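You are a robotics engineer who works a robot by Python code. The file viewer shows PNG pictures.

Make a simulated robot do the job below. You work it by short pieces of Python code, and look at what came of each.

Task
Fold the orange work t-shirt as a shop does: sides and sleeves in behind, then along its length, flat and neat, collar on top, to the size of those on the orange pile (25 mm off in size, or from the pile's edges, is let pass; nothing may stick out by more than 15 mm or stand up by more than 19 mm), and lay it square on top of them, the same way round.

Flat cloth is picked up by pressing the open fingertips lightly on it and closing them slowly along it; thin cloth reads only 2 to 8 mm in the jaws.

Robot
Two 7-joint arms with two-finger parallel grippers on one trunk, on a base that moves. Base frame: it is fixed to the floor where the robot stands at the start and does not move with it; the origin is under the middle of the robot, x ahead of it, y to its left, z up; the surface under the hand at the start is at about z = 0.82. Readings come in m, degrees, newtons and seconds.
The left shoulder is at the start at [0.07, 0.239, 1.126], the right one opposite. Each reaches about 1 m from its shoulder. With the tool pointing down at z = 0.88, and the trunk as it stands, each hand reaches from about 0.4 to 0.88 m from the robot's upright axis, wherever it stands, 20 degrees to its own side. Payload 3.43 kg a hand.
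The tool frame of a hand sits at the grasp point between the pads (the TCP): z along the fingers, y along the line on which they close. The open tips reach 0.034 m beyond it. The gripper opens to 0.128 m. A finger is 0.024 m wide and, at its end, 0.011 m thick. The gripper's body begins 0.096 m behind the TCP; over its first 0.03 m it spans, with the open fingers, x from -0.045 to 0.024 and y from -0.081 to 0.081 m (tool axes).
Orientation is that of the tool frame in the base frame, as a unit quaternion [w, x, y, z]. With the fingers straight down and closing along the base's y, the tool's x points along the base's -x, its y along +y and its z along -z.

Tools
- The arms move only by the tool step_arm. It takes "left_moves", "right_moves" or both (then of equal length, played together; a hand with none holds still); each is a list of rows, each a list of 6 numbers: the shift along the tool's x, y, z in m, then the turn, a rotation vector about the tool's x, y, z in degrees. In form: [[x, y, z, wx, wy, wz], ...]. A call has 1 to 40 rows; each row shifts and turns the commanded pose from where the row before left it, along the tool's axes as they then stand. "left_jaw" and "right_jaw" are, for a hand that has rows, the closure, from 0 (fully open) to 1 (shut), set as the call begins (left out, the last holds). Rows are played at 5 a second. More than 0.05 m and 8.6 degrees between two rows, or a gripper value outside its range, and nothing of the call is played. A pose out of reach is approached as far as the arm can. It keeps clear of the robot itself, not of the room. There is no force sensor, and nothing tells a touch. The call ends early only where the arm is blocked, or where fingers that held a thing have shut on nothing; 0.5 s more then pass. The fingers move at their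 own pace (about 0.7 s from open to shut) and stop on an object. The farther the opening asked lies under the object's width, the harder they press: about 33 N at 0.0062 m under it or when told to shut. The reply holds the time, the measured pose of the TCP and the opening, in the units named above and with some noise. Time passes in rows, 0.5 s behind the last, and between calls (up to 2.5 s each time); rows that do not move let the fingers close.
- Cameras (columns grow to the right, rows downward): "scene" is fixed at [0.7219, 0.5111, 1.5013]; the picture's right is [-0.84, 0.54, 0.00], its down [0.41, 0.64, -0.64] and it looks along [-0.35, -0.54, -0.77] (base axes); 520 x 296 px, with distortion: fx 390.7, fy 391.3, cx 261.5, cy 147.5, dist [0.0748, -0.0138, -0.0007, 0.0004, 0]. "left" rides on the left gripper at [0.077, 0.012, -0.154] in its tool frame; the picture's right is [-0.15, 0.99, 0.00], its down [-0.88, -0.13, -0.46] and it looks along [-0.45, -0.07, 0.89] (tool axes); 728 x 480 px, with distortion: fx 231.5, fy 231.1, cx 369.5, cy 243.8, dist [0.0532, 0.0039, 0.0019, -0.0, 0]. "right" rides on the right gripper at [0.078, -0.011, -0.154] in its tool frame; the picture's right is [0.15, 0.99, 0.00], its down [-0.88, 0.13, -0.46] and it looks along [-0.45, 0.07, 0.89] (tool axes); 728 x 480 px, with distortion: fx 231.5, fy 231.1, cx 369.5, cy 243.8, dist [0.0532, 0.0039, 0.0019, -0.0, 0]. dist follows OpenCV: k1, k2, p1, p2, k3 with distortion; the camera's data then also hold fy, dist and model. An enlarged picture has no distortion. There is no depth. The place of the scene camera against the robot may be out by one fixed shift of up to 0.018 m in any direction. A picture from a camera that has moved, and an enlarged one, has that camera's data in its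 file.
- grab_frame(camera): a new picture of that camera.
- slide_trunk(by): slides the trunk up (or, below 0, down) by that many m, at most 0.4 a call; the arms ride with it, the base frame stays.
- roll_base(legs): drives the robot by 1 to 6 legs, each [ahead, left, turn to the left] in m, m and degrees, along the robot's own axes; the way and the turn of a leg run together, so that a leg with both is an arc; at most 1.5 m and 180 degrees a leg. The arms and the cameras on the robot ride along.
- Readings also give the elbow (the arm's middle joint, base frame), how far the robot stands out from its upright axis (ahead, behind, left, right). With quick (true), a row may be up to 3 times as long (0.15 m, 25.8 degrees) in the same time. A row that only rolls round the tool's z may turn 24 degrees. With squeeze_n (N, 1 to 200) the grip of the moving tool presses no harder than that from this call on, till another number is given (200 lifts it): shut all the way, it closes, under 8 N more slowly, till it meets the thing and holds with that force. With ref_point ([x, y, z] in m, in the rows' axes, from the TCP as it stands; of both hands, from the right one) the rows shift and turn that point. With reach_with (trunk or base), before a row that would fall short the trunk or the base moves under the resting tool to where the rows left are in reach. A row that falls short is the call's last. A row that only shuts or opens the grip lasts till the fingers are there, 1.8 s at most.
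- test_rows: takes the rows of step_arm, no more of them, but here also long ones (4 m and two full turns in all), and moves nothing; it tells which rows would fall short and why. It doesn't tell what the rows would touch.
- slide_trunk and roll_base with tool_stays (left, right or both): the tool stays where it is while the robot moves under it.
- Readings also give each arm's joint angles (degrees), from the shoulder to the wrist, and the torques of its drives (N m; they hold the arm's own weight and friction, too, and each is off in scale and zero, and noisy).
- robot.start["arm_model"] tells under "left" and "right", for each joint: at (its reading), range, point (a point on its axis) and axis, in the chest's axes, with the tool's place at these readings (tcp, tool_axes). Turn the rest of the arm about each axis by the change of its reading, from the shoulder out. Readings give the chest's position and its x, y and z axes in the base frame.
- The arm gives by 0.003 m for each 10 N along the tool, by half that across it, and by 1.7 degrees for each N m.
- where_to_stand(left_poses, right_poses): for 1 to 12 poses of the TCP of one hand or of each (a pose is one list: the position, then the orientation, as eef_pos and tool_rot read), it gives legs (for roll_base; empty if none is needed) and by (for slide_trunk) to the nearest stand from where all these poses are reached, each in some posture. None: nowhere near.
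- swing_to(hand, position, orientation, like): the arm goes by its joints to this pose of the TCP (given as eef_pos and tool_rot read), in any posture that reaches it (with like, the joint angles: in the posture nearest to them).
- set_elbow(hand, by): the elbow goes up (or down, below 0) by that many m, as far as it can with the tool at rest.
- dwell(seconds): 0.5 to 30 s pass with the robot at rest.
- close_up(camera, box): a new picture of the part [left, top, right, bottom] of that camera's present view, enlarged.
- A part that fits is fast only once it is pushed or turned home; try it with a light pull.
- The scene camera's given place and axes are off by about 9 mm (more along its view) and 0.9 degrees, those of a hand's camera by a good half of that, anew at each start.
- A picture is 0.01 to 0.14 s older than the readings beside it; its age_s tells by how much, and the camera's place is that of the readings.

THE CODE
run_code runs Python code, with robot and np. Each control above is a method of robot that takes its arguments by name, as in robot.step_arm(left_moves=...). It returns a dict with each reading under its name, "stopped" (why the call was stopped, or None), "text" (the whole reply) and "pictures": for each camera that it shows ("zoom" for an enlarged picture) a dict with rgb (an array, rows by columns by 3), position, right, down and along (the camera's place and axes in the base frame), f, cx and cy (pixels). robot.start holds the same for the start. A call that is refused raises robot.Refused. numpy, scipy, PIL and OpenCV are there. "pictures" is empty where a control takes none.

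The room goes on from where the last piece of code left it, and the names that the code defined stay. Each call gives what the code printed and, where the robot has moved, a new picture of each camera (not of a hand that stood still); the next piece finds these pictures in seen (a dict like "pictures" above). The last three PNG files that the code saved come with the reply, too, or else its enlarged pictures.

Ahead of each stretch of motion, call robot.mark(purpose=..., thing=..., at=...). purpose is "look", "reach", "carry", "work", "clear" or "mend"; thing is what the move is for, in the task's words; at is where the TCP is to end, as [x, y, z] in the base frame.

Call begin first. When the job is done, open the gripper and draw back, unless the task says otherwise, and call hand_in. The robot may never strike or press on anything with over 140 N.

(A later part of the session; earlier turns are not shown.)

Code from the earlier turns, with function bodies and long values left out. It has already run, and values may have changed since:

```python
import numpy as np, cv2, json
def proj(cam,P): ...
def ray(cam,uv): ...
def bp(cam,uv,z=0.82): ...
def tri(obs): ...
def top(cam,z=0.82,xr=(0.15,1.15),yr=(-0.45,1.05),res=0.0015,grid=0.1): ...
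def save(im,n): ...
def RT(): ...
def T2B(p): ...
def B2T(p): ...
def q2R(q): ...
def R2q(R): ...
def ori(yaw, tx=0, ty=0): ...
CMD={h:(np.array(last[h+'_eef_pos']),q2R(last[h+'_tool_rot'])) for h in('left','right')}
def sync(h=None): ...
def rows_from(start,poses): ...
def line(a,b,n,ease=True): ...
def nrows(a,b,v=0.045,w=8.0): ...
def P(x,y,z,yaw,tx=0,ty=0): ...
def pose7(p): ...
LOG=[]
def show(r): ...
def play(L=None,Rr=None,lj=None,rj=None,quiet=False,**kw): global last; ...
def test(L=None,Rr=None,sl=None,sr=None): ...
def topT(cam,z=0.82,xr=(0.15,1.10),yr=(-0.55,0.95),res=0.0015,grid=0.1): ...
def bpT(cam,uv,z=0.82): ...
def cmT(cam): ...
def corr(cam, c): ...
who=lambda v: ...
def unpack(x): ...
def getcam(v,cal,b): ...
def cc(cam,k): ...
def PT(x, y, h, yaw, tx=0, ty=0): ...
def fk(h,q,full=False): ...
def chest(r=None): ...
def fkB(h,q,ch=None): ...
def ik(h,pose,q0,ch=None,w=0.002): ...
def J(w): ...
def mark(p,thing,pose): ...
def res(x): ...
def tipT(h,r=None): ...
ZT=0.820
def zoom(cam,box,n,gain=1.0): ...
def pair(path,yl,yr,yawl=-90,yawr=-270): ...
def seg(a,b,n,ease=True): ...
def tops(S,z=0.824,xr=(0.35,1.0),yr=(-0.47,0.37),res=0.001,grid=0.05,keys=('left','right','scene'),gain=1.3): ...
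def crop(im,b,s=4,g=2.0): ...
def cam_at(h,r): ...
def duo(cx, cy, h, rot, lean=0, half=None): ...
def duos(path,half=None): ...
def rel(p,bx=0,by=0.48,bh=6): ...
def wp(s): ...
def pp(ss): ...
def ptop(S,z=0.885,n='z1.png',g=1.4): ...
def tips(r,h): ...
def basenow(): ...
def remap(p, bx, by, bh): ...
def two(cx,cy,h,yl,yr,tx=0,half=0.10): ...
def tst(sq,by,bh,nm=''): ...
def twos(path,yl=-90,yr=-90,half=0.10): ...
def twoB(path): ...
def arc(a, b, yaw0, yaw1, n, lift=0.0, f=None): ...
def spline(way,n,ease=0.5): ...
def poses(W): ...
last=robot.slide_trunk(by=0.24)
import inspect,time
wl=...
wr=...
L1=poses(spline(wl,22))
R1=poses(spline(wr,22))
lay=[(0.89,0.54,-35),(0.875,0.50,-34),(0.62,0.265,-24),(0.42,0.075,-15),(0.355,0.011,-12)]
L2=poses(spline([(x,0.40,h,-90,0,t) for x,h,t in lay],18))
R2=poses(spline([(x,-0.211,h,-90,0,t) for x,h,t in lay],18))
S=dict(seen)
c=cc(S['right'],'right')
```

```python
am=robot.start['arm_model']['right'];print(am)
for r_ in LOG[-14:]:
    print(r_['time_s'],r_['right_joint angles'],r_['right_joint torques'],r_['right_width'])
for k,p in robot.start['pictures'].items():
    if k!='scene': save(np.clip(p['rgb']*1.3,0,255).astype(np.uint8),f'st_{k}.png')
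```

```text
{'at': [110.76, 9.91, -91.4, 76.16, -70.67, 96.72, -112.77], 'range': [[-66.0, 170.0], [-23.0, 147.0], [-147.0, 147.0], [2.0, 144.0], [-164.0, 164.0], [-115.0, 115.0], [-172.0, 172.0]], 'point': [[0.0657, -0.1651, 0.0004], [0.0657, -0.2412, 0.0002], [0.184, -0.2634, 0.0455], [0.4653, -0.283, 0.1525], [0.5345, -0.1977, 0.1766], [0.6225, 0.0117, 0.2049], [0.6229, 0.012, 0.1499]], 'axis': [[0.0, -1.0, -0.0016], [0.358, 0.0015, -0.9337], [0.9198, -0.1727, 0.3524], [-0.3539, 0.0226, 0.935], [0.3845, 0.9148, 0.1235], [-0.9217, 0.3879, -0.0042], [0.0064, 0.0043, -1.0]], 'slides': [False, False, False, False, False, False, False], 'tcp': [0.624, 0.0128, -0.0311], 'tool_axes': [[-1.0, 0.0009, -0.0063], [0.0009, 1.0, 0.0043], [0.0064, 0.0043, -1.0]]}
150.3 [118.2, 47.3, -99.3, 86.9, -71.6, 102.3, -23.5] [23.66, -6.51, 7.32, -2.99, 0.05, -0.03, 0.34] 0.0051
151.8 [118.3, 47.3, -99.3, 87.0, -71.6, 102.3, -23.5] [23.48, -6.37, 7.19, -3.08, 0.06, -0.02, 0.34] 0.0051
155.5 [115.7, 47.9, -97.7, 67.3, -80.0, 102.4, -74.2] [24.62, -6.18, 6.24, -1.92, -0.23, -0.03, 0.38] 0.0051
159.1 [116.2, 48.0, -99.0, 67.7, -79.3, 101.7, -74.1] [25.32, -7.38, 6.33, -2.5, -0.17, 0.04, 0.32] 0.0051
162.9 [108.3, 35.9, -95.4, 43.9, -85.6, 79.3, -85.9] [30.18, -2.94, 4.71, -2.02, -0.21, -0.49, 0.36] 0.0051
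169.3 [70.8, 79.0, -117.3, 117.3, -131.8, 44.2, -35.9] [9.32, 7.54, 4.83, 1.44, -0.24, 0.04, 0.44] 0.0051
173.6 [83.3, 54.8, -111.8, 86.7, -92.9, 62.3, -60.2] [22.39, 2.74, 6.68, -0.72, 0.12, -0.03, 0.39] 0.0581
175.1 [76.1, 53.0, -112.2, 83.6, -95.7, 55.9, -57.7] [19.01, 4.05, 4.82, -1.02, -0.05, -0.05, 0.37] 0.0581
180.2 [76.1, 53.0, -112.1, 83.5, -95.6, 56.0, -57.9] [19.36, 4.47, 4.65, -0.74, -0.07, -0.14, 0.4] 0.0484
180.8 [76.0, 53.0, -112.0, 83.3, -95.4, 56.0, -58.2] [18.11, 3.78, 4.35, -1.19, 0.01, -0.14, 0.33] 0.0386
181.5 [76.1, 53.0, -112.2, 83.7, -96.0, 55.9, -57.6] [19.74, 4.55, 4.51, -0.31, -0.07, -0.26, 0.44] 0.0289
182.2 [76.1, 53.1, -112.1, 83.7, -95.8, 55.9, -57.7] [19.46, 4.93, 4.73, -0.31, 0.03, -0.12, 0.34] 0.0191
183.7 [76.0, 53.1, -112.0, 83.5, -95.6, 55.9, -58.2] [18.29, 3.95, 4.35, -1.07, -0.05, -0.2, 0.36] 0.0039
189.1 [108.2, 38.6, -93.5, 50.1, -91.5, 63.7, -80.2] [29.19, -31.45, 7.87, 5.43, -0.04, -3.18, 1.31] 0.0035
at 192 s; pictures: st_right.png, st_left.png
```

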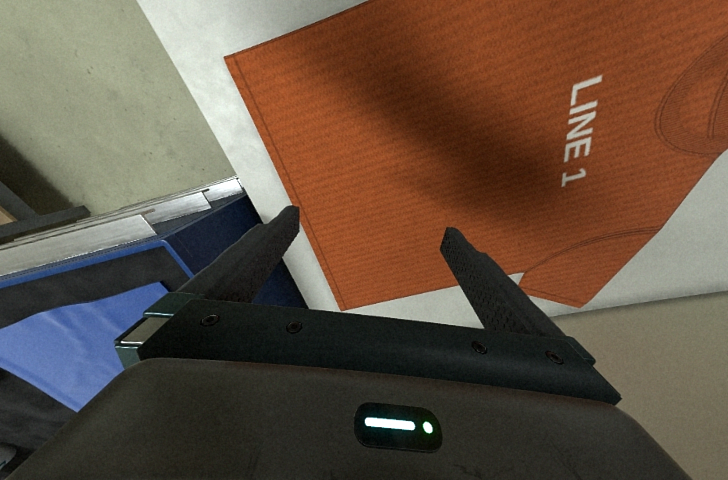

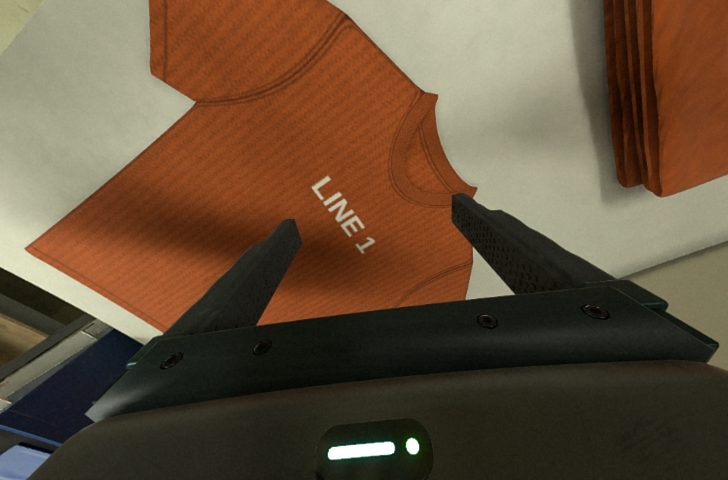

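```python
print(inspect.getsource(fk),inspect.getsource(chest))
def jac(h,q):
    q=np.array(q,float);p0,R0_,_=fkB(h,q);Jm=np.zeros((6,7))
    for i in range(7):
        d=q.copy();d[i]+=0.01;p,R_,_=fkB(h,d)
        Jm[:3,i]=B2T(p-p0)/np.radians(0.01);Jm[3:,i]=B2T((R_*R0_.inv()).as_rotvec())/np.radians(0.01)
    return Jm
# gravity regression from the log
def feats(h,q):
    q=np.array(q,float);_,R_,pts=fkB(h,q);F=[]
    def zs(q):
        p,R_,pts=fkB(h,q);return np.r_[[x[2] for x in pts[2:]],p[2],R_.as_matrix()[2,0]]
    z0=zs(q)
    for i in range(7):
        d=q.copy();d[i]+=0.01;F.append((zs(d)-z0)/np.radians(0.01))
    return np.array(F)
for h in('left','right'):
    A=[];b=[]
    for r_ in LOG[:-1]:
        F=feats(h,r_[h+'_joint angles']);A.append(np.hstack([F,np.eye(7)]));b.append(r_[h+'_joint torques'])
    A=np.vstack(A);b=np.concatenate(b);w=np.tile([1,1,1.5,2,8,8,8],len(b)//7)
    x=np.linalg.lstsq(A*w[:,None],b*w,rcond=1e-4)[0]
    res=(b-A@x).reshape(-1,7);print(h,'resid sd',np.round(res.std(0),2))
    q=last[h+'_joint angles'];dt=np.array(last[h+'_joint torques'])-np.hstack([feats(h,q),np.eye(7)])@x
    print('dtau',np.round(dt,2))
    Jm=jac(h,q);W=np.diag(1/res.std(0))
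    wr_=np.linalg.lstsq(W@Jm.T,-W@dt,rcond=None)[0];print('ext wrench at TCP (T)',np.round(wr_,2))
    F=wr_[:3];M=wr_[3:];print('nearest point of line of action rel TCP',np.round(np.cross(F,M)/F.dot(F),3))
    print([np.round(B2T(p),3) for p in fkB(h,q)[2]])
```

```text
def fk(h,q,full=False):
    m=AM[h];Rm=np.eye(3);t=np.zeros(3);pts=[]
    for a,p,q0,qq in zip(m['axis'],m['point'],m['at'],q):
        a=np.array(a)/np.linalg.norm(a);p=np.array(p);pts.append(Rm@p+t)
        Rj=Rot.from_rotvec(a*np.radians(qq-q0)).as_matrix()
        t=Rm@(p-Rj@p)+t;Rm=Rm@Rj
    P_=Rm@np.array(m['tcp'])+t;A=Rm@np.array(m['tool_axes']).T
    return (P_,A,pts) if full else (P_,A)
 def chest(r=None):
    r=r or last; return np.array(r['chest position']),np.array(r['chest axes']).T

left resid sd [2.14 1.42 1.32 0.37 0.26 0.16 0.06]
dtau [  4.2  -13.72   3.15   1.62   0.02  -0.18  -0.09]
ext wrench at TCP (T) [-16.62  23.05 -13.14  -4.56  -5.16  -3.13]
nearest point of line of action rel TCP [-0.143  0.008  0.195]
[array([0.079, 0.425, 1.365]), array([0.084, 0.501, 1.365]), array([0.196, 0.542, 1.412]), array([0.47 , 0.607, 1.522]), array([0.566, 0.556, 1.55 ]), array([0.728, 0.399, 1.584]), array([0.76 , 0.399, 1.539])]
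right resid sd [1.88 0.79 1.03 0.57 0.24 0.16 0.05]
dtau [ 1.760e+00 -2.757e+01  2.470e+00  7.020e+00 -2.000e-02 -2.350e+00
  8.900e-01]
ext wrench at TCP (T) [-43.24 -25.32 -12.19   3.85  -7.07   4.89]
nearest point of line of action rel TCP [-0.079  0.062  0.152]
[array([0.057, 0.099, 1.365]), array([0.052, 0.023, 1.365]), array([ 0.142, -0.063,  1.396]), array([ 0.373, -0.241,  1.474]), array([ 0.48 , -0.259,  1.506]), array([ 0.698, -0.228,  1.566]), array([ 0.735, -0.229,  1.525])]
at 192 s; pictures: none, as the robot has not moved
```

```python
c=cc(S['right'],'right');print('sleeve tip',np.round(bp(c,[(196,57)],0.825),3),np.round(bp(c,[(196,57)],0.86),3))
sync()
aL=PT(0.868,0.40,0.505,-90,0,-35);aR=PT(0.868,-0.211,0.505,-90,0,-35)
mid=PT(0.868,-0.222,0.522,-90,0,-35)
mark('mend','orange work t-shirt',aL)
r=play(line(CMD['left'],aL,3),line(CMD['right'],aR,3))
```

```text
sleeve tip [[ 0.88  -0.078  0.825]] [[ 0.874 -0.081  0.86 ]]
left T [0.8471 0.3952 1.3542] err [-0.0014 -0.0048  0.0013] ang 0.34 w 0.0039 q [112.4, 25.8, -100.9, 73.3, 81.9, -72.8, -36.9] tau [25.45, -0.97, 9.35, -3.84, -0.46, 0.3, 0.15] elb [0.165, 0.77, 1.512]
right T [ 0.8527 -0.1969  1.3532] err [0.0042 0.0141 0.0003] ang 2.53 w 0.0035 q [107.1, 35.5, -93.4, 48.5, -88.2, 71.2, -80.9] tau [30.62, -2.83, 5.52, -1.02, -0.06, -0.6, 0.41] elb [0.447, -0.042, 1.471]
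t 194.0 stopped None chest [-0.1029, 0.2447, 1.3647] base [-0.1081, 0.2377, 20.3]
at 194 s; pictures: scene, right, left
```

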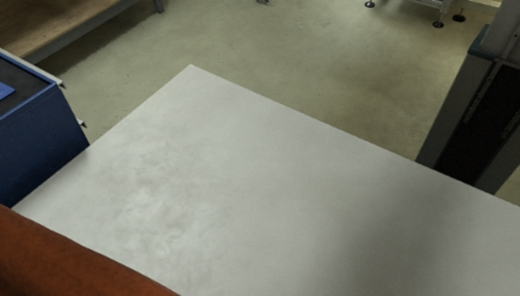

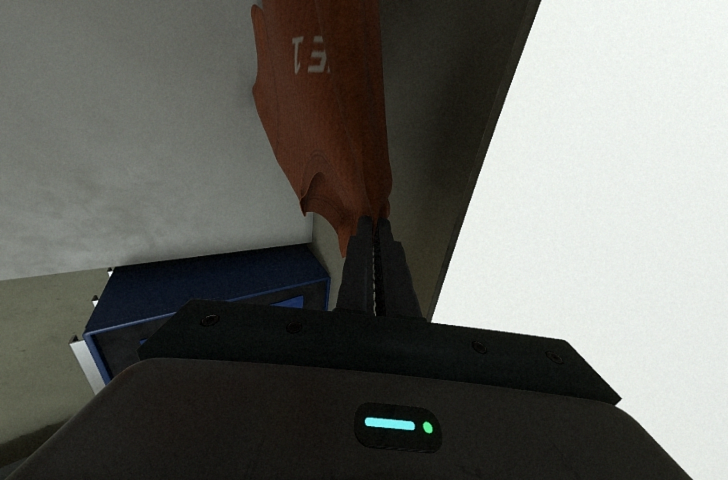

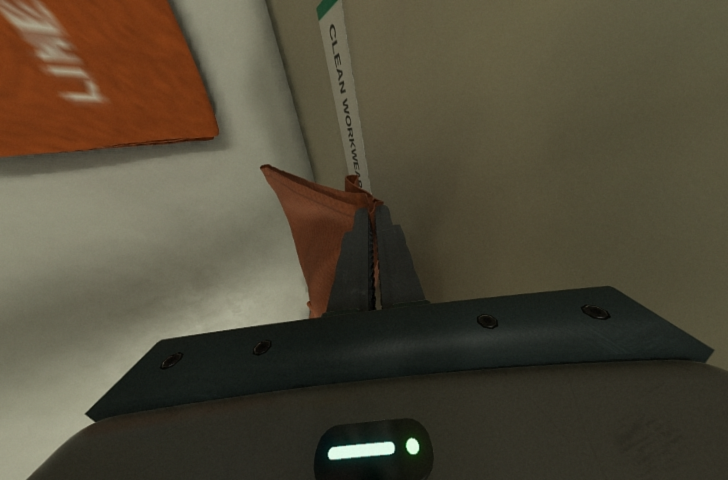

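```python
sync()
S2=dict(seen)
c2=cc(S2['right'],'right');print(np.round(c2['position'],3))
def plane_ray(c,uv):
    r_=ray(c,[uv])[0];return c['position'][[0,2]],r_[[0,2]]/np.linalg.norm(r_[[0,2]])
for cam,uvs in((c,[(451,0),(425,120),(398,240)]),(c2,[(541,0),(486,160),(432,320)])):
    for uv in uvs:
        p,d=plane_ray(cam,uv);print(np.round(p,3),np.round(d,3),'z at wall 1.02:',round(p[1]+d[1]/d[0]*(1.02-p[0]),3))
z=zoom('right',[200,0,420,260],'z1.png',2.2)
z3=zoom('left',[220,130,460,340],'z3.png',2.0)
print('sleeve',np.round(bp(c2,[(253,5),(253,90)],0.825),3))
# has the scene camera moved?
a=cv2.cvtColor(robot.start['pictures']['scene']['rgb'],cv2.COLOR_RGB2GRAY).astype(np.float32)[:60,:];b=cv2.cvtColor(S2['scene']['rgb'],cv2.COLOR_RGB2GRAY).astype(np.float32)[:60,:]
print(cv2.phaseCorrelate(a[:,:130],b[:,:130]))
```

```text
[ 0.753 -0.121  1.479]
[0.752 1.498] [ 0.793 -0.609] z at wall 1.02: 1.293
[0.752 1.498] [ 0.798 -0.602] z at wall 1.02: 1.296
[0.752 1.498] [ 0.801 -0.599] z at wall 1.02: 1.298
[0.753 1.479] [ 0.845 -0.535] z at wall 1.02: 1.31
[0.753 1.479] [ 0.853 -0.522] z at wall 1.02: 1.315
[0.753 1.479] [ 0.859 -0.512] z at wall 1.02: 1.32
sleeve [[ 0.88   0.048  0.825]
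 [ 0.867 -0.086  0.825]]
((0.054344595982755095, -0.07528203042195258), 0.4352468887376197)
at 196 s; pictures: z1.png, z3.png
```

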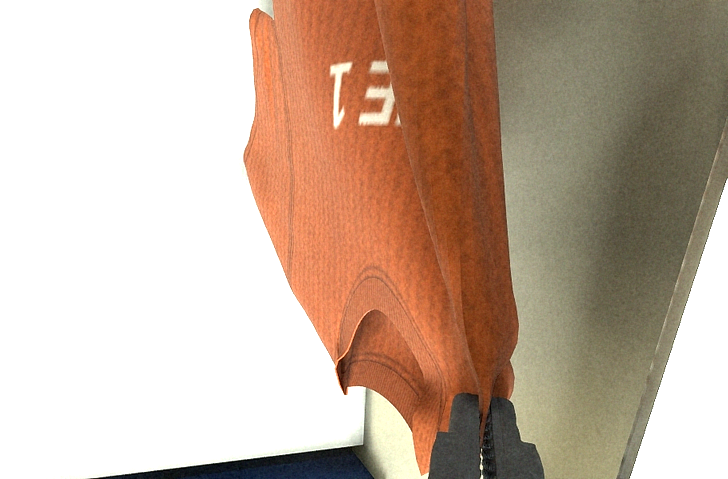

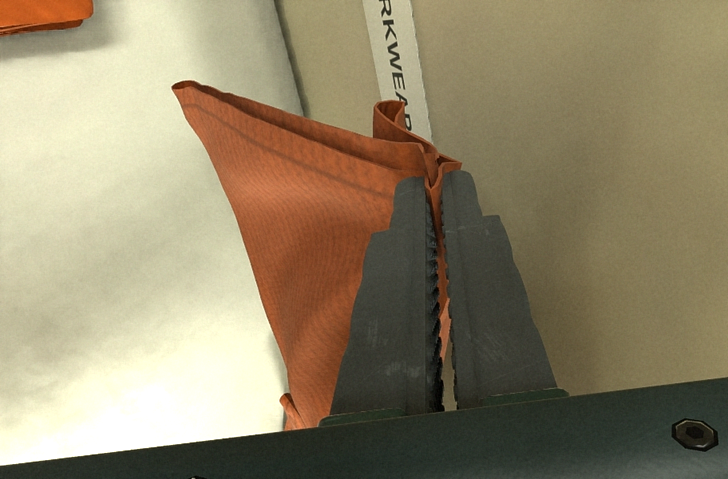

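```python
tl=tips(last,'left');tr=tips(last,'right');print(tl,tr)
wl=[(tl[0],tl[1],tl[2]-ZT,-90,0,-35),(0.82,0.399,0.47,-90,0,-33),(0.62,0.40,0.268,-90,0,-24),(0.42,0.40,0.075,-90,0,-15),(0.352,0.40,0.012,-90,0,-12)]
wr=[(tr[0],tr[1],tr[2]-ZT,-90,0,-35),(0.82,-0.208,0.47,-90,0,-33),(0.62,-0.211,0.268,-90,0,-24),(0.42,-0.211,0.075,-90,0,-15),(0.352,-0.211,0.012,-90,0,-12)]
L2=poses(spline(wl,22));R2=poses(spline(wr,22))
test(L2,R2)
mark('work','orange work t-shirt',L2[-1])
r=play(L2,R2)
```

```text
[0.86650532 0.39527745 1.32628829] [ 0.87113472 -0.19616289  1.32461345]
every row is in reach
left T [0.3439 0.4003 0.866 ] err [-0.0011  0.0003  0.0007] ang 0.19 w 0.0039 q [67.4, 33.0, -125.3, 136.9, 30.0, -81.9, 32.7] tau [13.61, 3.42, 4.53, 2.27, 0.25, 0.05, 0.2] elb [0.114, 0.808, 1.205]
right T [ 0.3442 -0.2145  0.8672] err [-0.0007 -0.0035  0.0019] ang 0.33 w 0.0035 q [70.8, 80.5, -120.3, 123.3, -138.5, 46.3, -29.5] tau [8.89, 7.41, 4.17, 2.3, 0.05, 0.05, 0.42] elb [0.268, -0.317, 1.318]
t 202.2 stopped None chest [-0.1059, 0.243, 1.3655] base [-0.1081, 0.2377, 20.3]
at 202 s; pictures: scene, right, left
```

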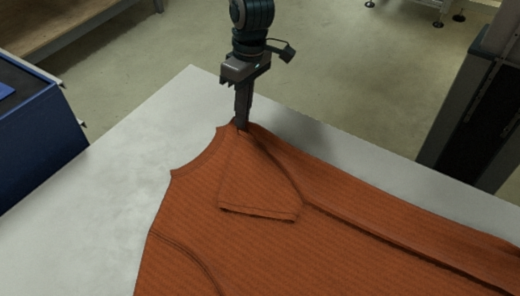

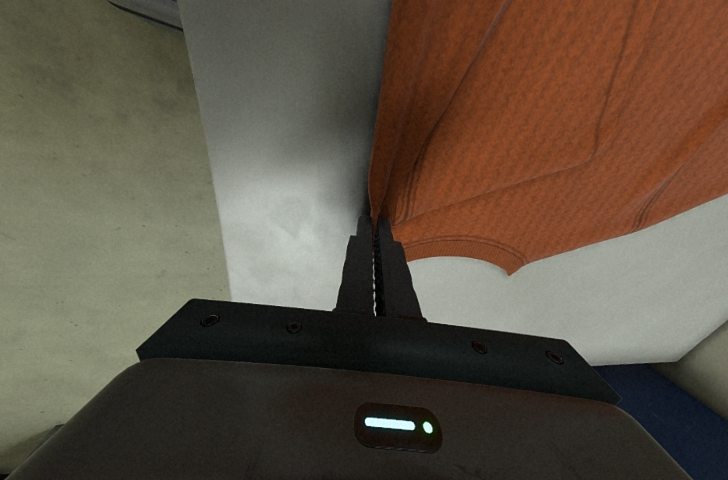

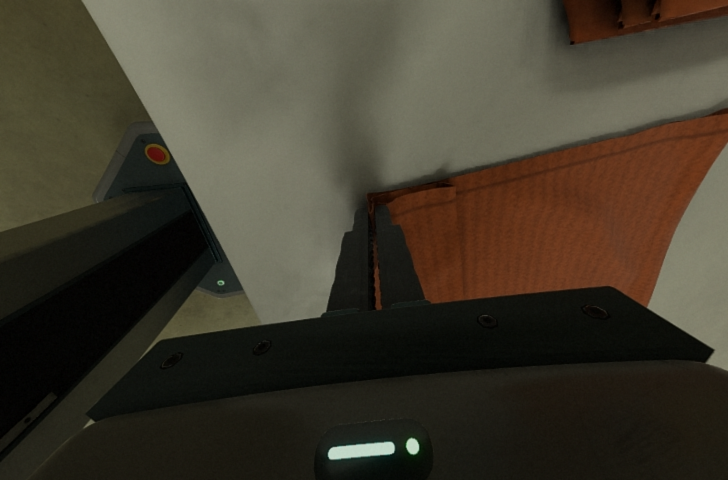

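```python
S=dict(seen)
tops(S,0.824,(0.22,1.0),(-0.40,0.55),0.0011,0.05)
```

```text
at 202 s; pictures: top_left.png, top_right.png, top_scene.png
```

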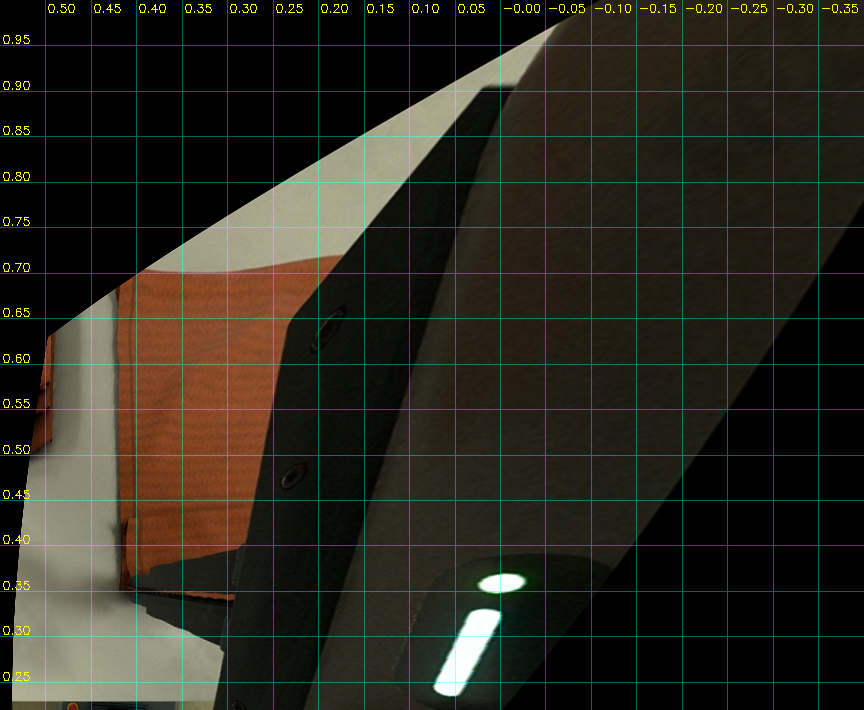

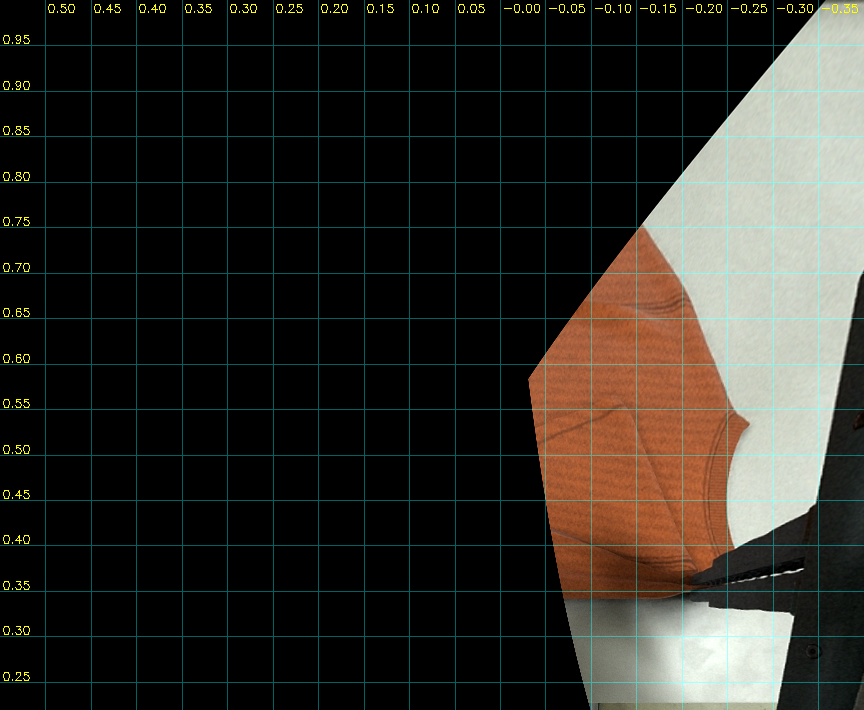

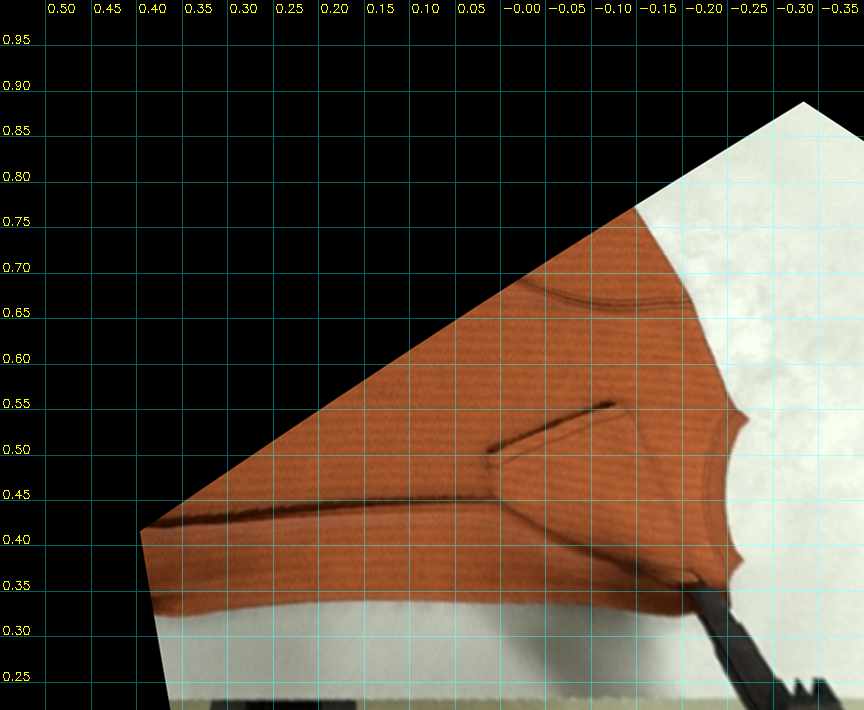

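```python
rel=[(0.340,0.013,-11),(0.326,0.013,-9),(0.312,0.013,-7),(0.302,0.015,-5),(0.298,0.035,-3),(0.305,0.07,0)]
L3=[PT(x,0.40,h,-90,0,t) for x,h,t in rel];R3=[PT(x,-0.213,h,-90,0,t) for x,h,t in rel]
test(L3,R3)
def shiftz(p,dz): return (p[0]-np.array([0,0,dz]),p[1])
def tst2(sq,bx,by,bh,dz):
    a={'left_moves':rows_from(CMD['left'],[shiftz(remap(p,bx,by,bh),dz) for p,q in sq]),'right_moves':rows_from(CMD['right'],[shiftz(remap(q,bx,by,bh),dz) for p,q in sq])}
    return robot.test_rows(**a)['text']
sq=[(PT(0.55,0.39,0.15,-90),PT(0.6,-0.1,0.15,-90)),(PT(0.675,0.395,0.05,-90),PT(0.81,-0.085,0.05,-90)),(PT(0.675,0.395,0,-90),PT(0.81,-0.085,0,-90)),(PT(0.60,0.395,0.07,-90,0,-15),PT(0.6,-0.085,0.18,-90,0,-15)),(PT(0.53,0.395,0.012,-90,0,-20),PT(0.40,-0.085,0.014,-90,0,-20)),(PT(0.48,0.395,0.012,-90,0,-10),PT(0.35,-0.085,0.014,-90,0,-10))]
for st in[(0,0.261,-4,0),(0,0.261,-4,-0.24),(0,0.261,8,-0.1),(0,0.261,12,-0.1),(0,0.22,12,-0.08),(0,0.261,15,-0.08),(0.05,0.261,-4,-0.12)]:
    print(st,tst2(sq,*st)[:330])
```

```text
every row is in reach
(0, 0.261, -4, 0) right hand would fall short: row 2, 3 (row 2: the arm is stretched; short by 0.026 m and 0.0 degrees; another posture of the arm reaches the last pose; with reach_with the robot looks for a place from which the rows are in reach)
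(0, 0.261, -4, -0.24) right hand would fall short: row 5, 6 (row 5: joint 4 at its end (1 is at the shoulder); short by 0.045 m and 1.0 degrees; the last pose is in reach with the trunk moved by -0.2 m; with reach_with the robot looks for a place from which the rows are in reach)
(0, 0.261, 8, -0.1) right hand would fall short: row 5, 6 (row 5: joint 4 at its end (1 is at the shoulder); short by 0.048 m and 1.0 degrees; the last pose is in reach with the trunk moved by 0.05 m; with reach_with the robot looks for a place from which the rows are in reach)
(0, 0.261, 12, -0.1) right hand would fall short: row 5, 6 (row 5: joint 4 at its end (1 is at the shoulder); short by 0.072 m and 2.0 degrees; the last pose is in reach with the trunk moved by 0.05 m; with reach_with the robot looks for a place from which the rows are in reach)
(0, 0.22, 12, -0.08) right hand would fall short: row 5, 6 (row 5: joint 4 at its end (1 is at the shoulder); short by 0.087 m and 2.0 degrees; the last pose is in reach with the trunk moved by 0.05 m; with reach_with the robot looks for a place from which the rows are in reach)
(0, 0.261, 15, -0.08) right hand would fall short: row 5, 6 (row 5: joint 4 at its end (1 is at the shoulder); short by 0.061 m and 1.0 degrees; the last pose is in reach with the trunk moved by 0.05 m; with reach_with the robot looks for a place from which the rows are in reach)
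(0.05, 0.261, -4, -0.12) right hand would fall short: row 5, 6 (row 5: joint 4 at its end (1 is at the shoulder); short by 0.085 m and 2.0 degrees; the last pose is in reach with the trunk moved by -0.4 m; with reach_with the robot looks for a place from which the rows are in reach)
at 202 s; pictures: scene
```

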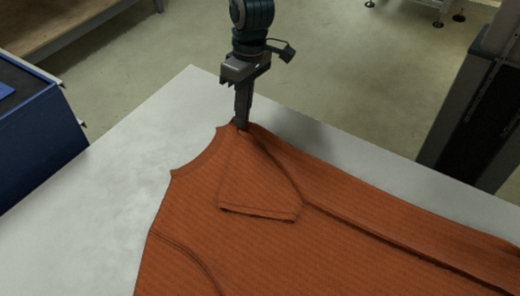

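```python
wl=[(0.305,0.40,0.07,-90,0,0),(0.38,0.385,0.15,-90,0,-3),(0.58,0.36,0.19,-90,0,-5)]
wr=[(0.305,-0.213,0.07,-90,0,0),(0.39,-0.19,0.15,-90,0,-3),(0.66,-0.12,0.19,-90,0,-8)]
L4=poses(spline(wl,11));R4=poses(spline(wr,11))
test(L3+L4,R3+R4)
mark('clear','orange work t-shirt',L4[-1])
r=play(L3+L4,R3+R4,lj=J(0.048),rj=J(0.048))
```

```text
every row is in reach
left T [0.5757 0.3601 1.044 ] err [-0.0013  0.0001  0.0001] ang 0.44 w 0.0476 q [93.4, 32.4, -108.0, 111.2, 81.6, -72.9, -6.2] tau [20.6, -0.46, 9.54, -2.09, 0.02, 0.07, 0.24] elb [0.155, 0.815, 1.377]
right T [ 0.654  -0.1217  1.0447] err [-0.0013 -0.0017  0.001 ] ang 0.53 w 0.0484 q [90.6, 48.6, -103.8, 90.7, -95.1, 70.8, -50.3] tau [24.37, -0.44, 7.74, -0.58, -0.1, -0.2, 0.45] elb [0.433, -0.13, 1.36]
t 206.5 stopped None chest [-0.1041, 0.2442, 1.3643] base [-0.1081, 0.2377, 20.3]
at 206 s; pictures: scene, right, left
```

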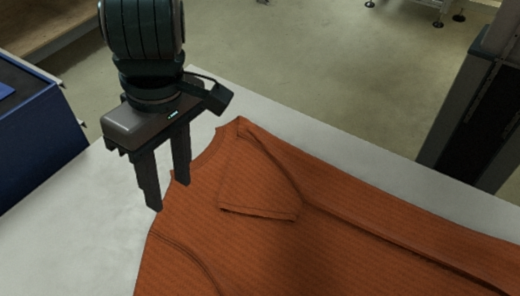

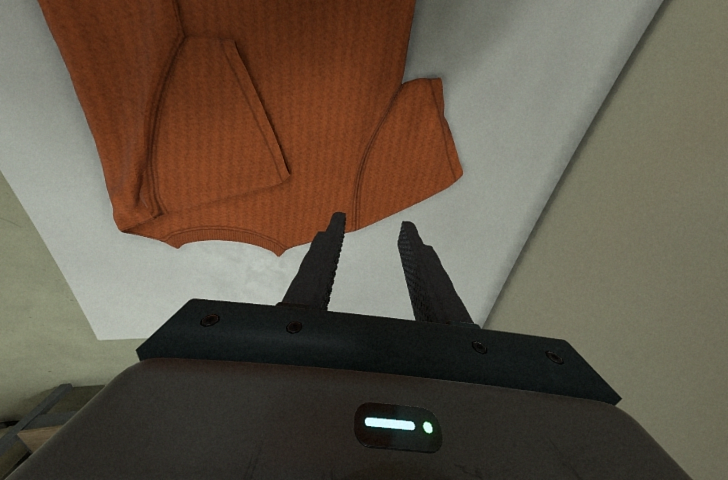

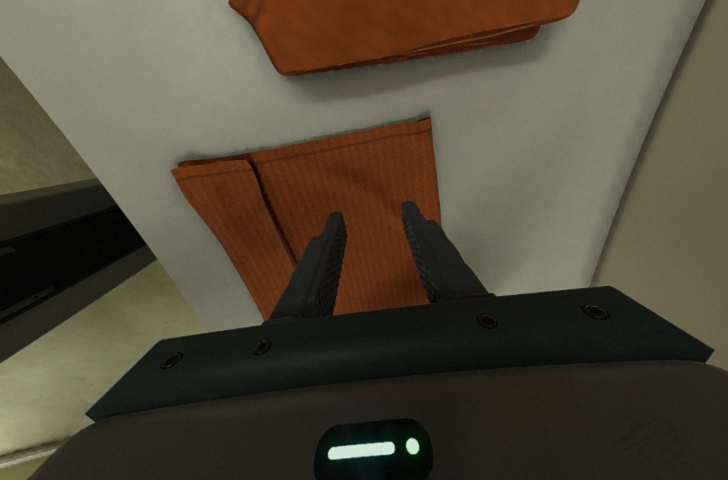

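```python
S=dict(seen);SB=S
save(np.clip(top(cc(S['left'],'left'),0.823,(0.25,0.85),(0.15,0.55),0.0007,0.05)*1.6,0,255).astype(np.uint8),'top_left.png')
save(np.clip(top(cc(S['right'],'right'),0.823,(0.27,0.90),(-0.33,0.15),0.0007,0.05)*1.6,0,255).astype(np.uint8),'top_right.png')
save(np.clip(top(cc(S['scene'],'scene'),0.823,(0.27,0.80),(-0.33,0.42),0.0008,0.05)*1.4,0,255).astype(np.uint8),'top_scene.png')
cl=cc(S['left'],'left');cr=cc(S['right'],'right')
print('L',np.round(bp(cl,[(431,118),(441,222),(171,171),(245,160),(264,318)],0.823),3))
print('R',np.round(bp(cr,[(463,175),(440,78),(403,84),(356,230),(279,256),(178,248),(120,231),(40,0),(290,180),(415,0)],0.823),3))
```

```text
L [[0.691 0.42  0.823]
 [0.705 0.256 0.823]
 [0.32  0.408 0.823]
 [0.42  0.408 0.823]
 [0.341 0.117 0.823]]
R [[ 0.835 -0.096  0.823]
 [ 0.755  0.023  0.823]
 [ 0.706  0.01   0.823]
 [ 0.668 -0.212  0.823]
 [ 0.537 -0.275  0.823]
 [ 0.385 -0.27   0.823]
 [ 0.319 -0.245  0.823]
 [ 0.337  0.003  0.823]
 [ 0.557 -0.137  0.823]
 [ 0.702  0.087  0.823]]
at 206 s; pictures: top_left.png, top_right.png, top_scene.png
```

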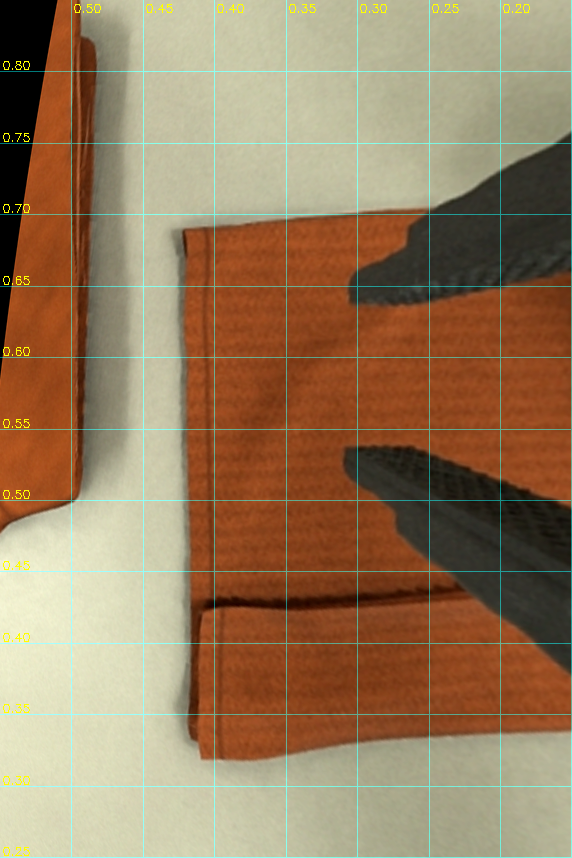

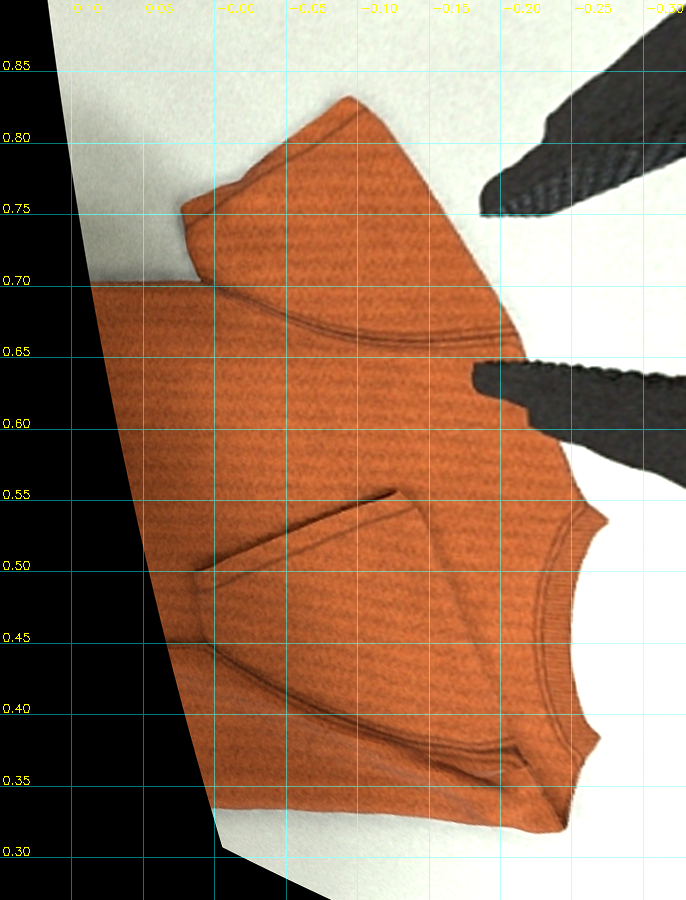

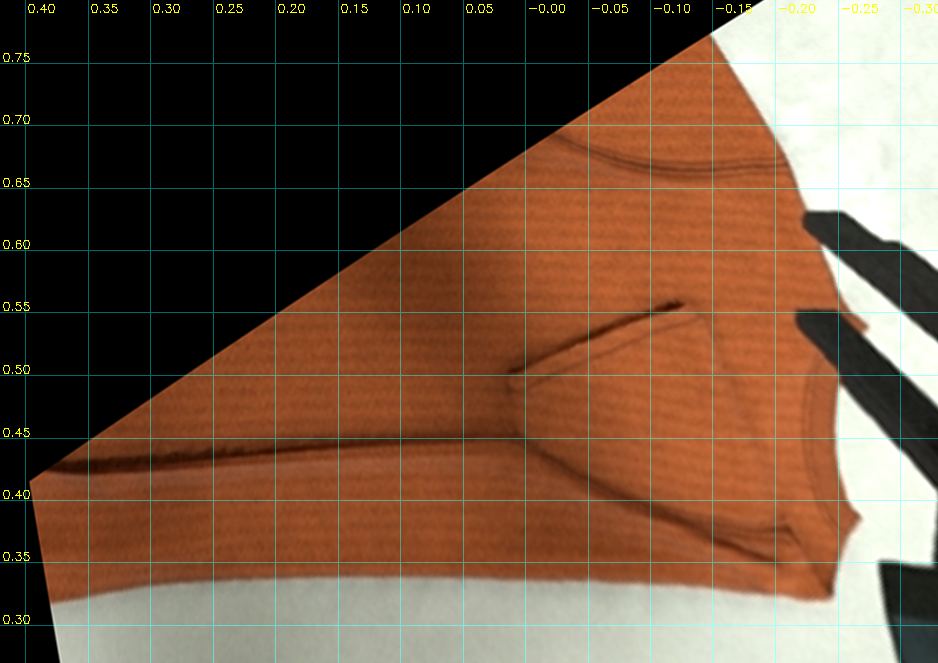

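```python
sq=[(PT(0.663,0.402,0.05,-90),PT(0.792,-0.094,0.05,-90)),(PT(0.663,0.402,0,-90),PT(0.792,-0.094,0,-90)),(PT(0.61,0.402,0.035,-90,0,-15),PT(0.62,-0.094,0.14,-90,0,-15)),(PT(0.571,0.402,0.012,-90,0,-30),PT(0.442,-0.094,0.014,-90,0,-30)),(PT(0.50,0.402,0.012,-90,0,-10),PT(0.36,-0.094,0.014,-90,0,-10))]
bx,by,bh=basenow();print(bx,by,bh)
for dz in(0,-0.03,-0.05,-0.08):
    print(dz,tst2(sq,bx,by,bh,dz)[:300])
```

```text
-0.0007057311638572666 0.2611252610214576 -4.0
0 right hand would fall short: row 1, 2 (row 1: the arm is stretched; short by 0.011 m and 0.0 degrees; another posture of the arm reaches the last pose; with reach_with the robot looks for a place from which the rows are in reach)
-0.03 right hand would fall short: row 2 (row 2: the arm is stretched; short by 0.047 m and 0.0 degrees; another posture of the arm reaches the last pose; with reach_with the robot looks for a place from which the rows are in reach)
-0.05 right hand would fall short: row 2 (row 2: the arm is stretched; short by 0.036 m and 0.0 degrees; another posture of the arm reaches the last pose; with reach_with the robot looks for a place from which the rows are in reach)
-0.08 every row is in reach
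at 206 s; pictures: scene
```

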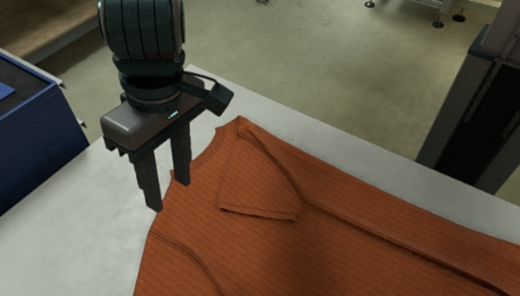

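```python
print(tst2(sq,bx,by,bh,-0.09))
gL=PT(0.663,0.402,0.0,-90);gR=PT(0.792,-0.094,0.0,-90)
mark('reach','orange work t-shirt',gL)
r=robot.slide_trunk(by=-0.09);last=r;LOG.append(r)
for k in CMD: CMD[k]=(CMD[k][0]+np.array([0,0,-0.09]),CMD[k][1])
show(r)
wl=[(0.58,0.36,0.10,-90,0,-5),(0.645,0.393,0.06,-90,0,-1),(0.663,0.402,0.015,-90,0,0)]
wr=[(0.66,-0.12,0.10,-90,0,-8),(0.765,-0.099,0.06,-90,0,-2),(0.792,-0.094,0.015,-90,0,0)]
L5=poses(spline(wl,7));R5=poses(spline(wr,7));test(L5+[gL],R5+[gR])
r=play(L5,R5)
```

```text
every row is in reach
left T [0.5761 0.3597 0.9545] err [-0.001  -0.0003  0.0006] ang 0.49 w 0.0476 q [93.6, 32.1, -108.6, 111.0, 81.5, -72.3, -6.1] tau [20.54, -0.87, 9.46, -1.66, 0.02, 0.03, 0.11] elb [0.156, 0.814, 1.291]
right T [ 0.6546 -0.121   0.9547] err [-0.0007 -0.001   0.001 ] ang 0.53 w 0.0484 q [90.2, 48.5, -103.7, 90.5, -95.3, 70.6, -50.3] tau [24.27, -0.14, 7.39, -1.11, 0.0, -0.23, 0.36] elb [0.433, -0.129, 1.271]
t 208.3 stopped None chest [-0.1044, 0.2443, 1.277] base [-0.1081, 0.2377, 20.3]
every row is in reach
left T [0.6624 0.4017 0.869 ] err [-0.0006 -0.0003  0.    ] ang 0.35 w 0.0476 q [85.4, 30.1, -109.0, 87.1, 86.7, -68.2, -28.2] tau [23.77, 0.54, 9.31, -1.51, 0.32, -0.07, 0.12] elb [0.165, 0.803, 1.234]
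right T [ 0.7944 -0.0943  0.869 ] err [ 0.0024 -0.0003  0.    ] ang 0.27 w 0.0484 q [79.2, 15.2, -100.0, 23.2, -82.6, 75.3, -85.8] tau [32.38, 1.03, 2.35, -2.08, 0.17, 0.09, 0.36] elb [0.455, 0.112, 1.19]
t 211.0 stopped None chest [-0.1037, 0.2455, 1.2748] base [-0.1081, 0.2377, 20.3]
at 211 s; pictures: scene, right, left
```

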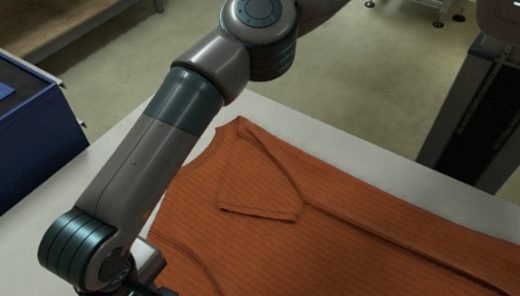

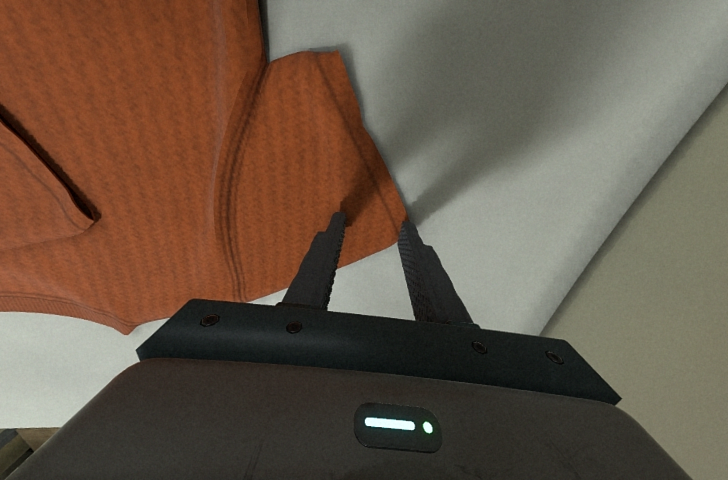

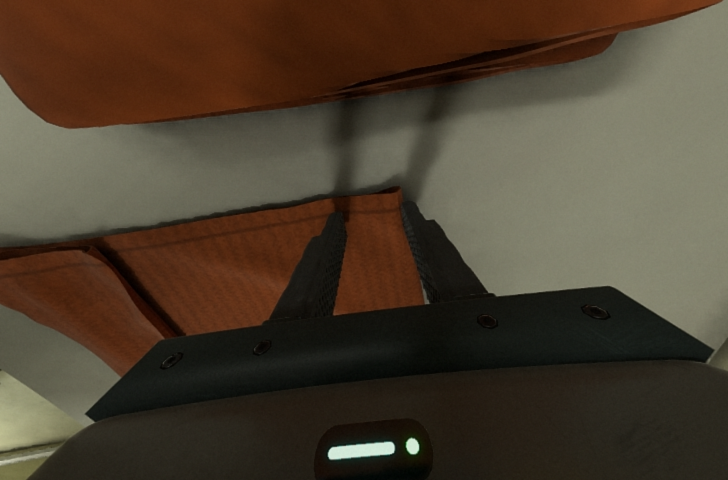

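```python
S=dict(seen);cl=cc(S['left'],'left');cr=cc(S['right'],'right')
print('L',np.round(bp(cl,[(401,190),(405,225),(424,300),(330,199)],0.824),4))
print('R',np.round(bp(cr,[(406,210),(398,243),(340,267),(365,127),(338,50)],0.824),4))
a=np.clip(top(cl,0.824,(0.60,0.74),(0.34,0.46),0.0003,0.02)*1.7,0,255).astype(np.uint8);b=np.clip(top(cr,0.824,(0.72,0.86),(-0.16,-0.04),0.0003,0.02)*1.4,0,255).astype(np.uint8)
n=min(len(a),len(b));save(np.hstack([a[:n],b[:n]]),'z1.png')
```

```text
L [[0.6894 0.4184 0.824 ]
 [0.69   0.3861 0.824 ]
 [0.7026 0.2956 0.824 ]
 [0.6288 0.4202 0.824 ]]
R [[ 0.8222 -0.0788  0.824 ]
 [ 0.8219 -0.1131  0.824 ]
 [ 0.7681 -0.1496  0.824 ]
 [ 0.7759 -0.018   0.824 ]
 [ 0.7518  0.0237  0.824 ]]
at 211 s; pictures: z1.png
```

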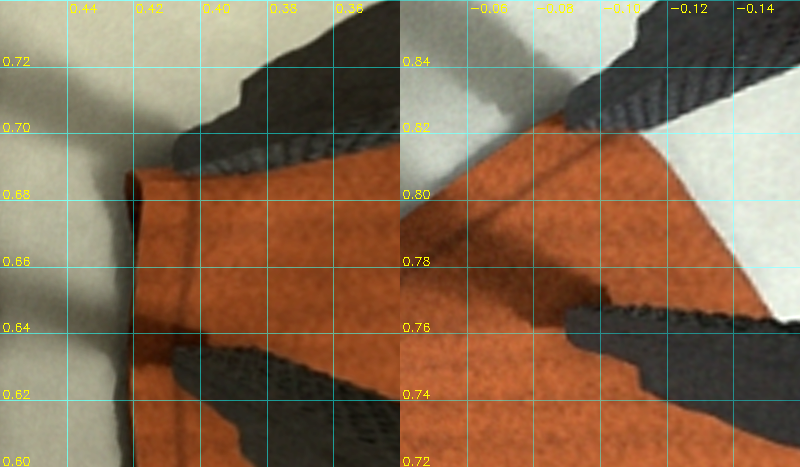

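```python
xl,xr_=0.659,0.790
def hp(s,h=0.0): return [PT(xl-s,0.402,h,-90)],[PT(xr_-s,-0.094,h,-90)]
a,b=hp(0,0.005);c_,d=hp(0,0)
mark('reach','orange work t-shirt',c_[0])
r=play(a+c_,b+d,quiet=True);print(tips(r,'left'),tips(r,'right'))
for w in(0.039,0.029,0.02):
    a,b=hp((0.048-w)/2);r=play(a,b,lj=J(w),rj=J(w),quiet=True)
a,b=hp(0.021);r=play(a+a,b+b,lj=1,rj=1)
```

```text
[0.65844225 0.40089113 0.82290068] [ 0.79218182 -0.09473882  0.82260034]
left T [0.6382 0.4008 0.8568] err [ 0.0002 -0.0012  0.0028] ang 0.39 w 0.0043 q [85.1, 31.0, -110.8, 91.5, 84.5, -66.7, -24.2] tau [19.35, 0.98, 6.75, -1.04, 0.43, -0.3, 0.16] elb [0.1601, 0.808, 1.231]
right T [ 0.7697 -0.0942  0.8565] err [ 0.0007 -0.0002  0.0025] ang 0.42 w 0.0031 q [79.4, 22.3, -101.3, 39.2, -84.4, 72.7, -77.1] tau [28.63, 1.63, 2.89, -1.76, -0.04, 0.0, 0.37] elb [0.461, 0.059, 1.193]
t 216.4 stopped None chest [-0.1047, 0.245, 1.2744] base [-0.1081, 0.2377, 20.3]
at 216 s; pictures: scene, right, left
```

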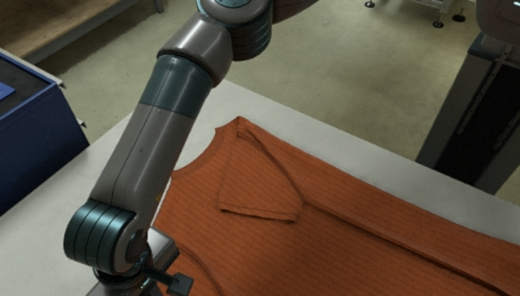

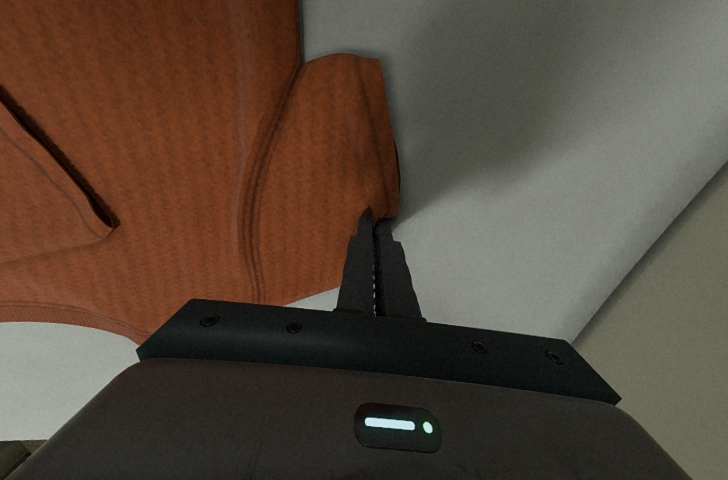

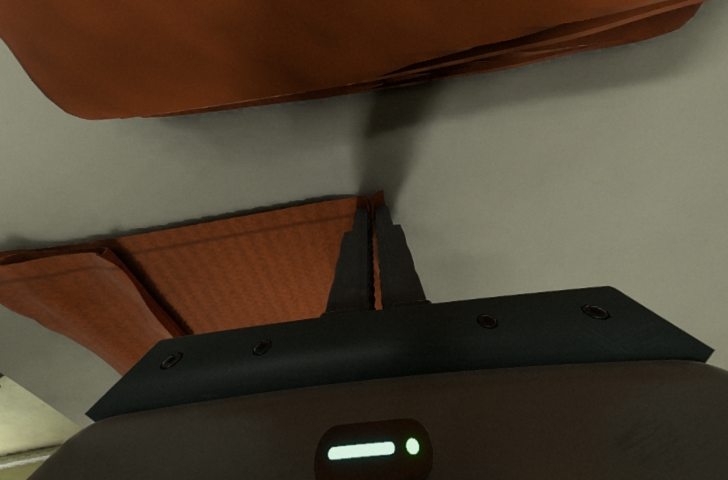

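```python
z=zoom('left',[320,160,440,260],'z1.png',2.2);z=zoom('right',[300,120,450,260],'z2.png',1.8)
```

```text
at 216 s; pictures: z1.png, z2.png
```

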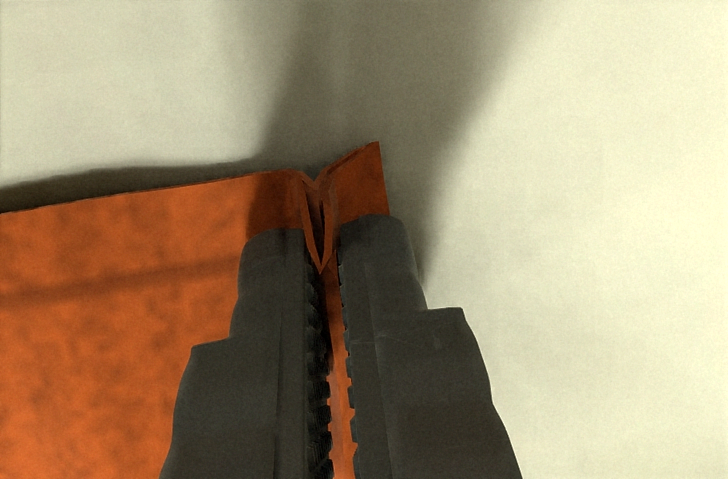

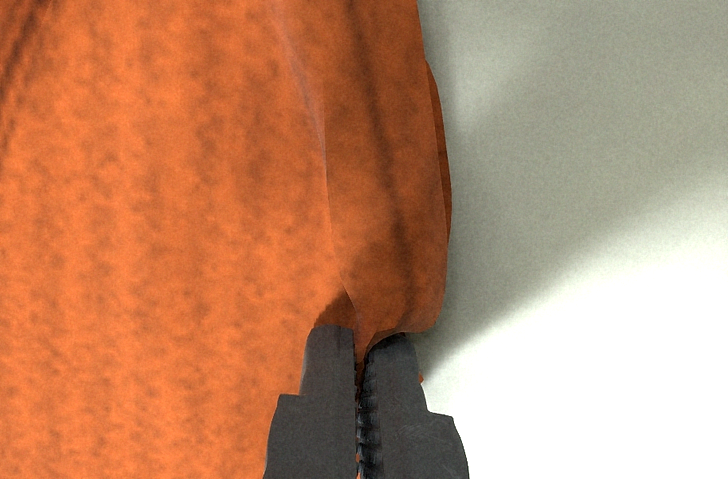

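```python
n=16
s=np.arange(1,n+1)/n;s=0.5*s+0.5*(3*s*s-2*s**3)
from scipy.interpolate import PchipInterpolator as PI
u=[0,0.25,0.5,0.75,1]
fl=PI(u,np.array([(0.638,0,0),(0.623,0.022,-5),(0.604,0.038,-11),(0.586,0.028,-17),(0.571,0.013,-22)]))(s)
fr=PI(u,np.array([(0.769,0,0),(0.693,0.093,-6),(0.604,0.156,-13),(0.515,0.097,-19),(0.441,0.017,-22)]))(s)
L6=[PT(x,0.402,h,-90,0,t) for x,h,t in fl];R6=[PT(x,-0.094,h,-90,0,t) for x,h,t in fr]
test(L6,R6)
mark('work','orange work t-shirt',R6[-1])
r=play(L6,R6)
```

```text
every row is in reach
left T [0.558  0.4012 0.8657] err [-0.0003 -0.0008  0.0012] ang 0.51 w 0.0043 q [83.5, 37.4, -115.5, 121.9, 45.4, -70.8, 11.6] tau [18.73, 2.59, 7.87, 0.49, -0.23, -0.01, 0.26] elb [0.12, 0.838, 1.221]
right T [ 0.4266 -0.096   0.8704] err [-0.0017 -0.002   0.0019] ang 0.39 w 0.0031 q [76.5, 69.1, -112.7, 136.1, -143.0, 64.0, -11.7] tau [12.47, 5.1, 4.73, 2.9, -0.31, -0.04, 0.44] elb [0.338, -0.261, 1.222]
t 220.3 stopped None chest [-0.1056, 0.2438, 1.2755] base [-0.1081, 0.2377, 20.3]
at 220 s; pictures: scene, right, left
```

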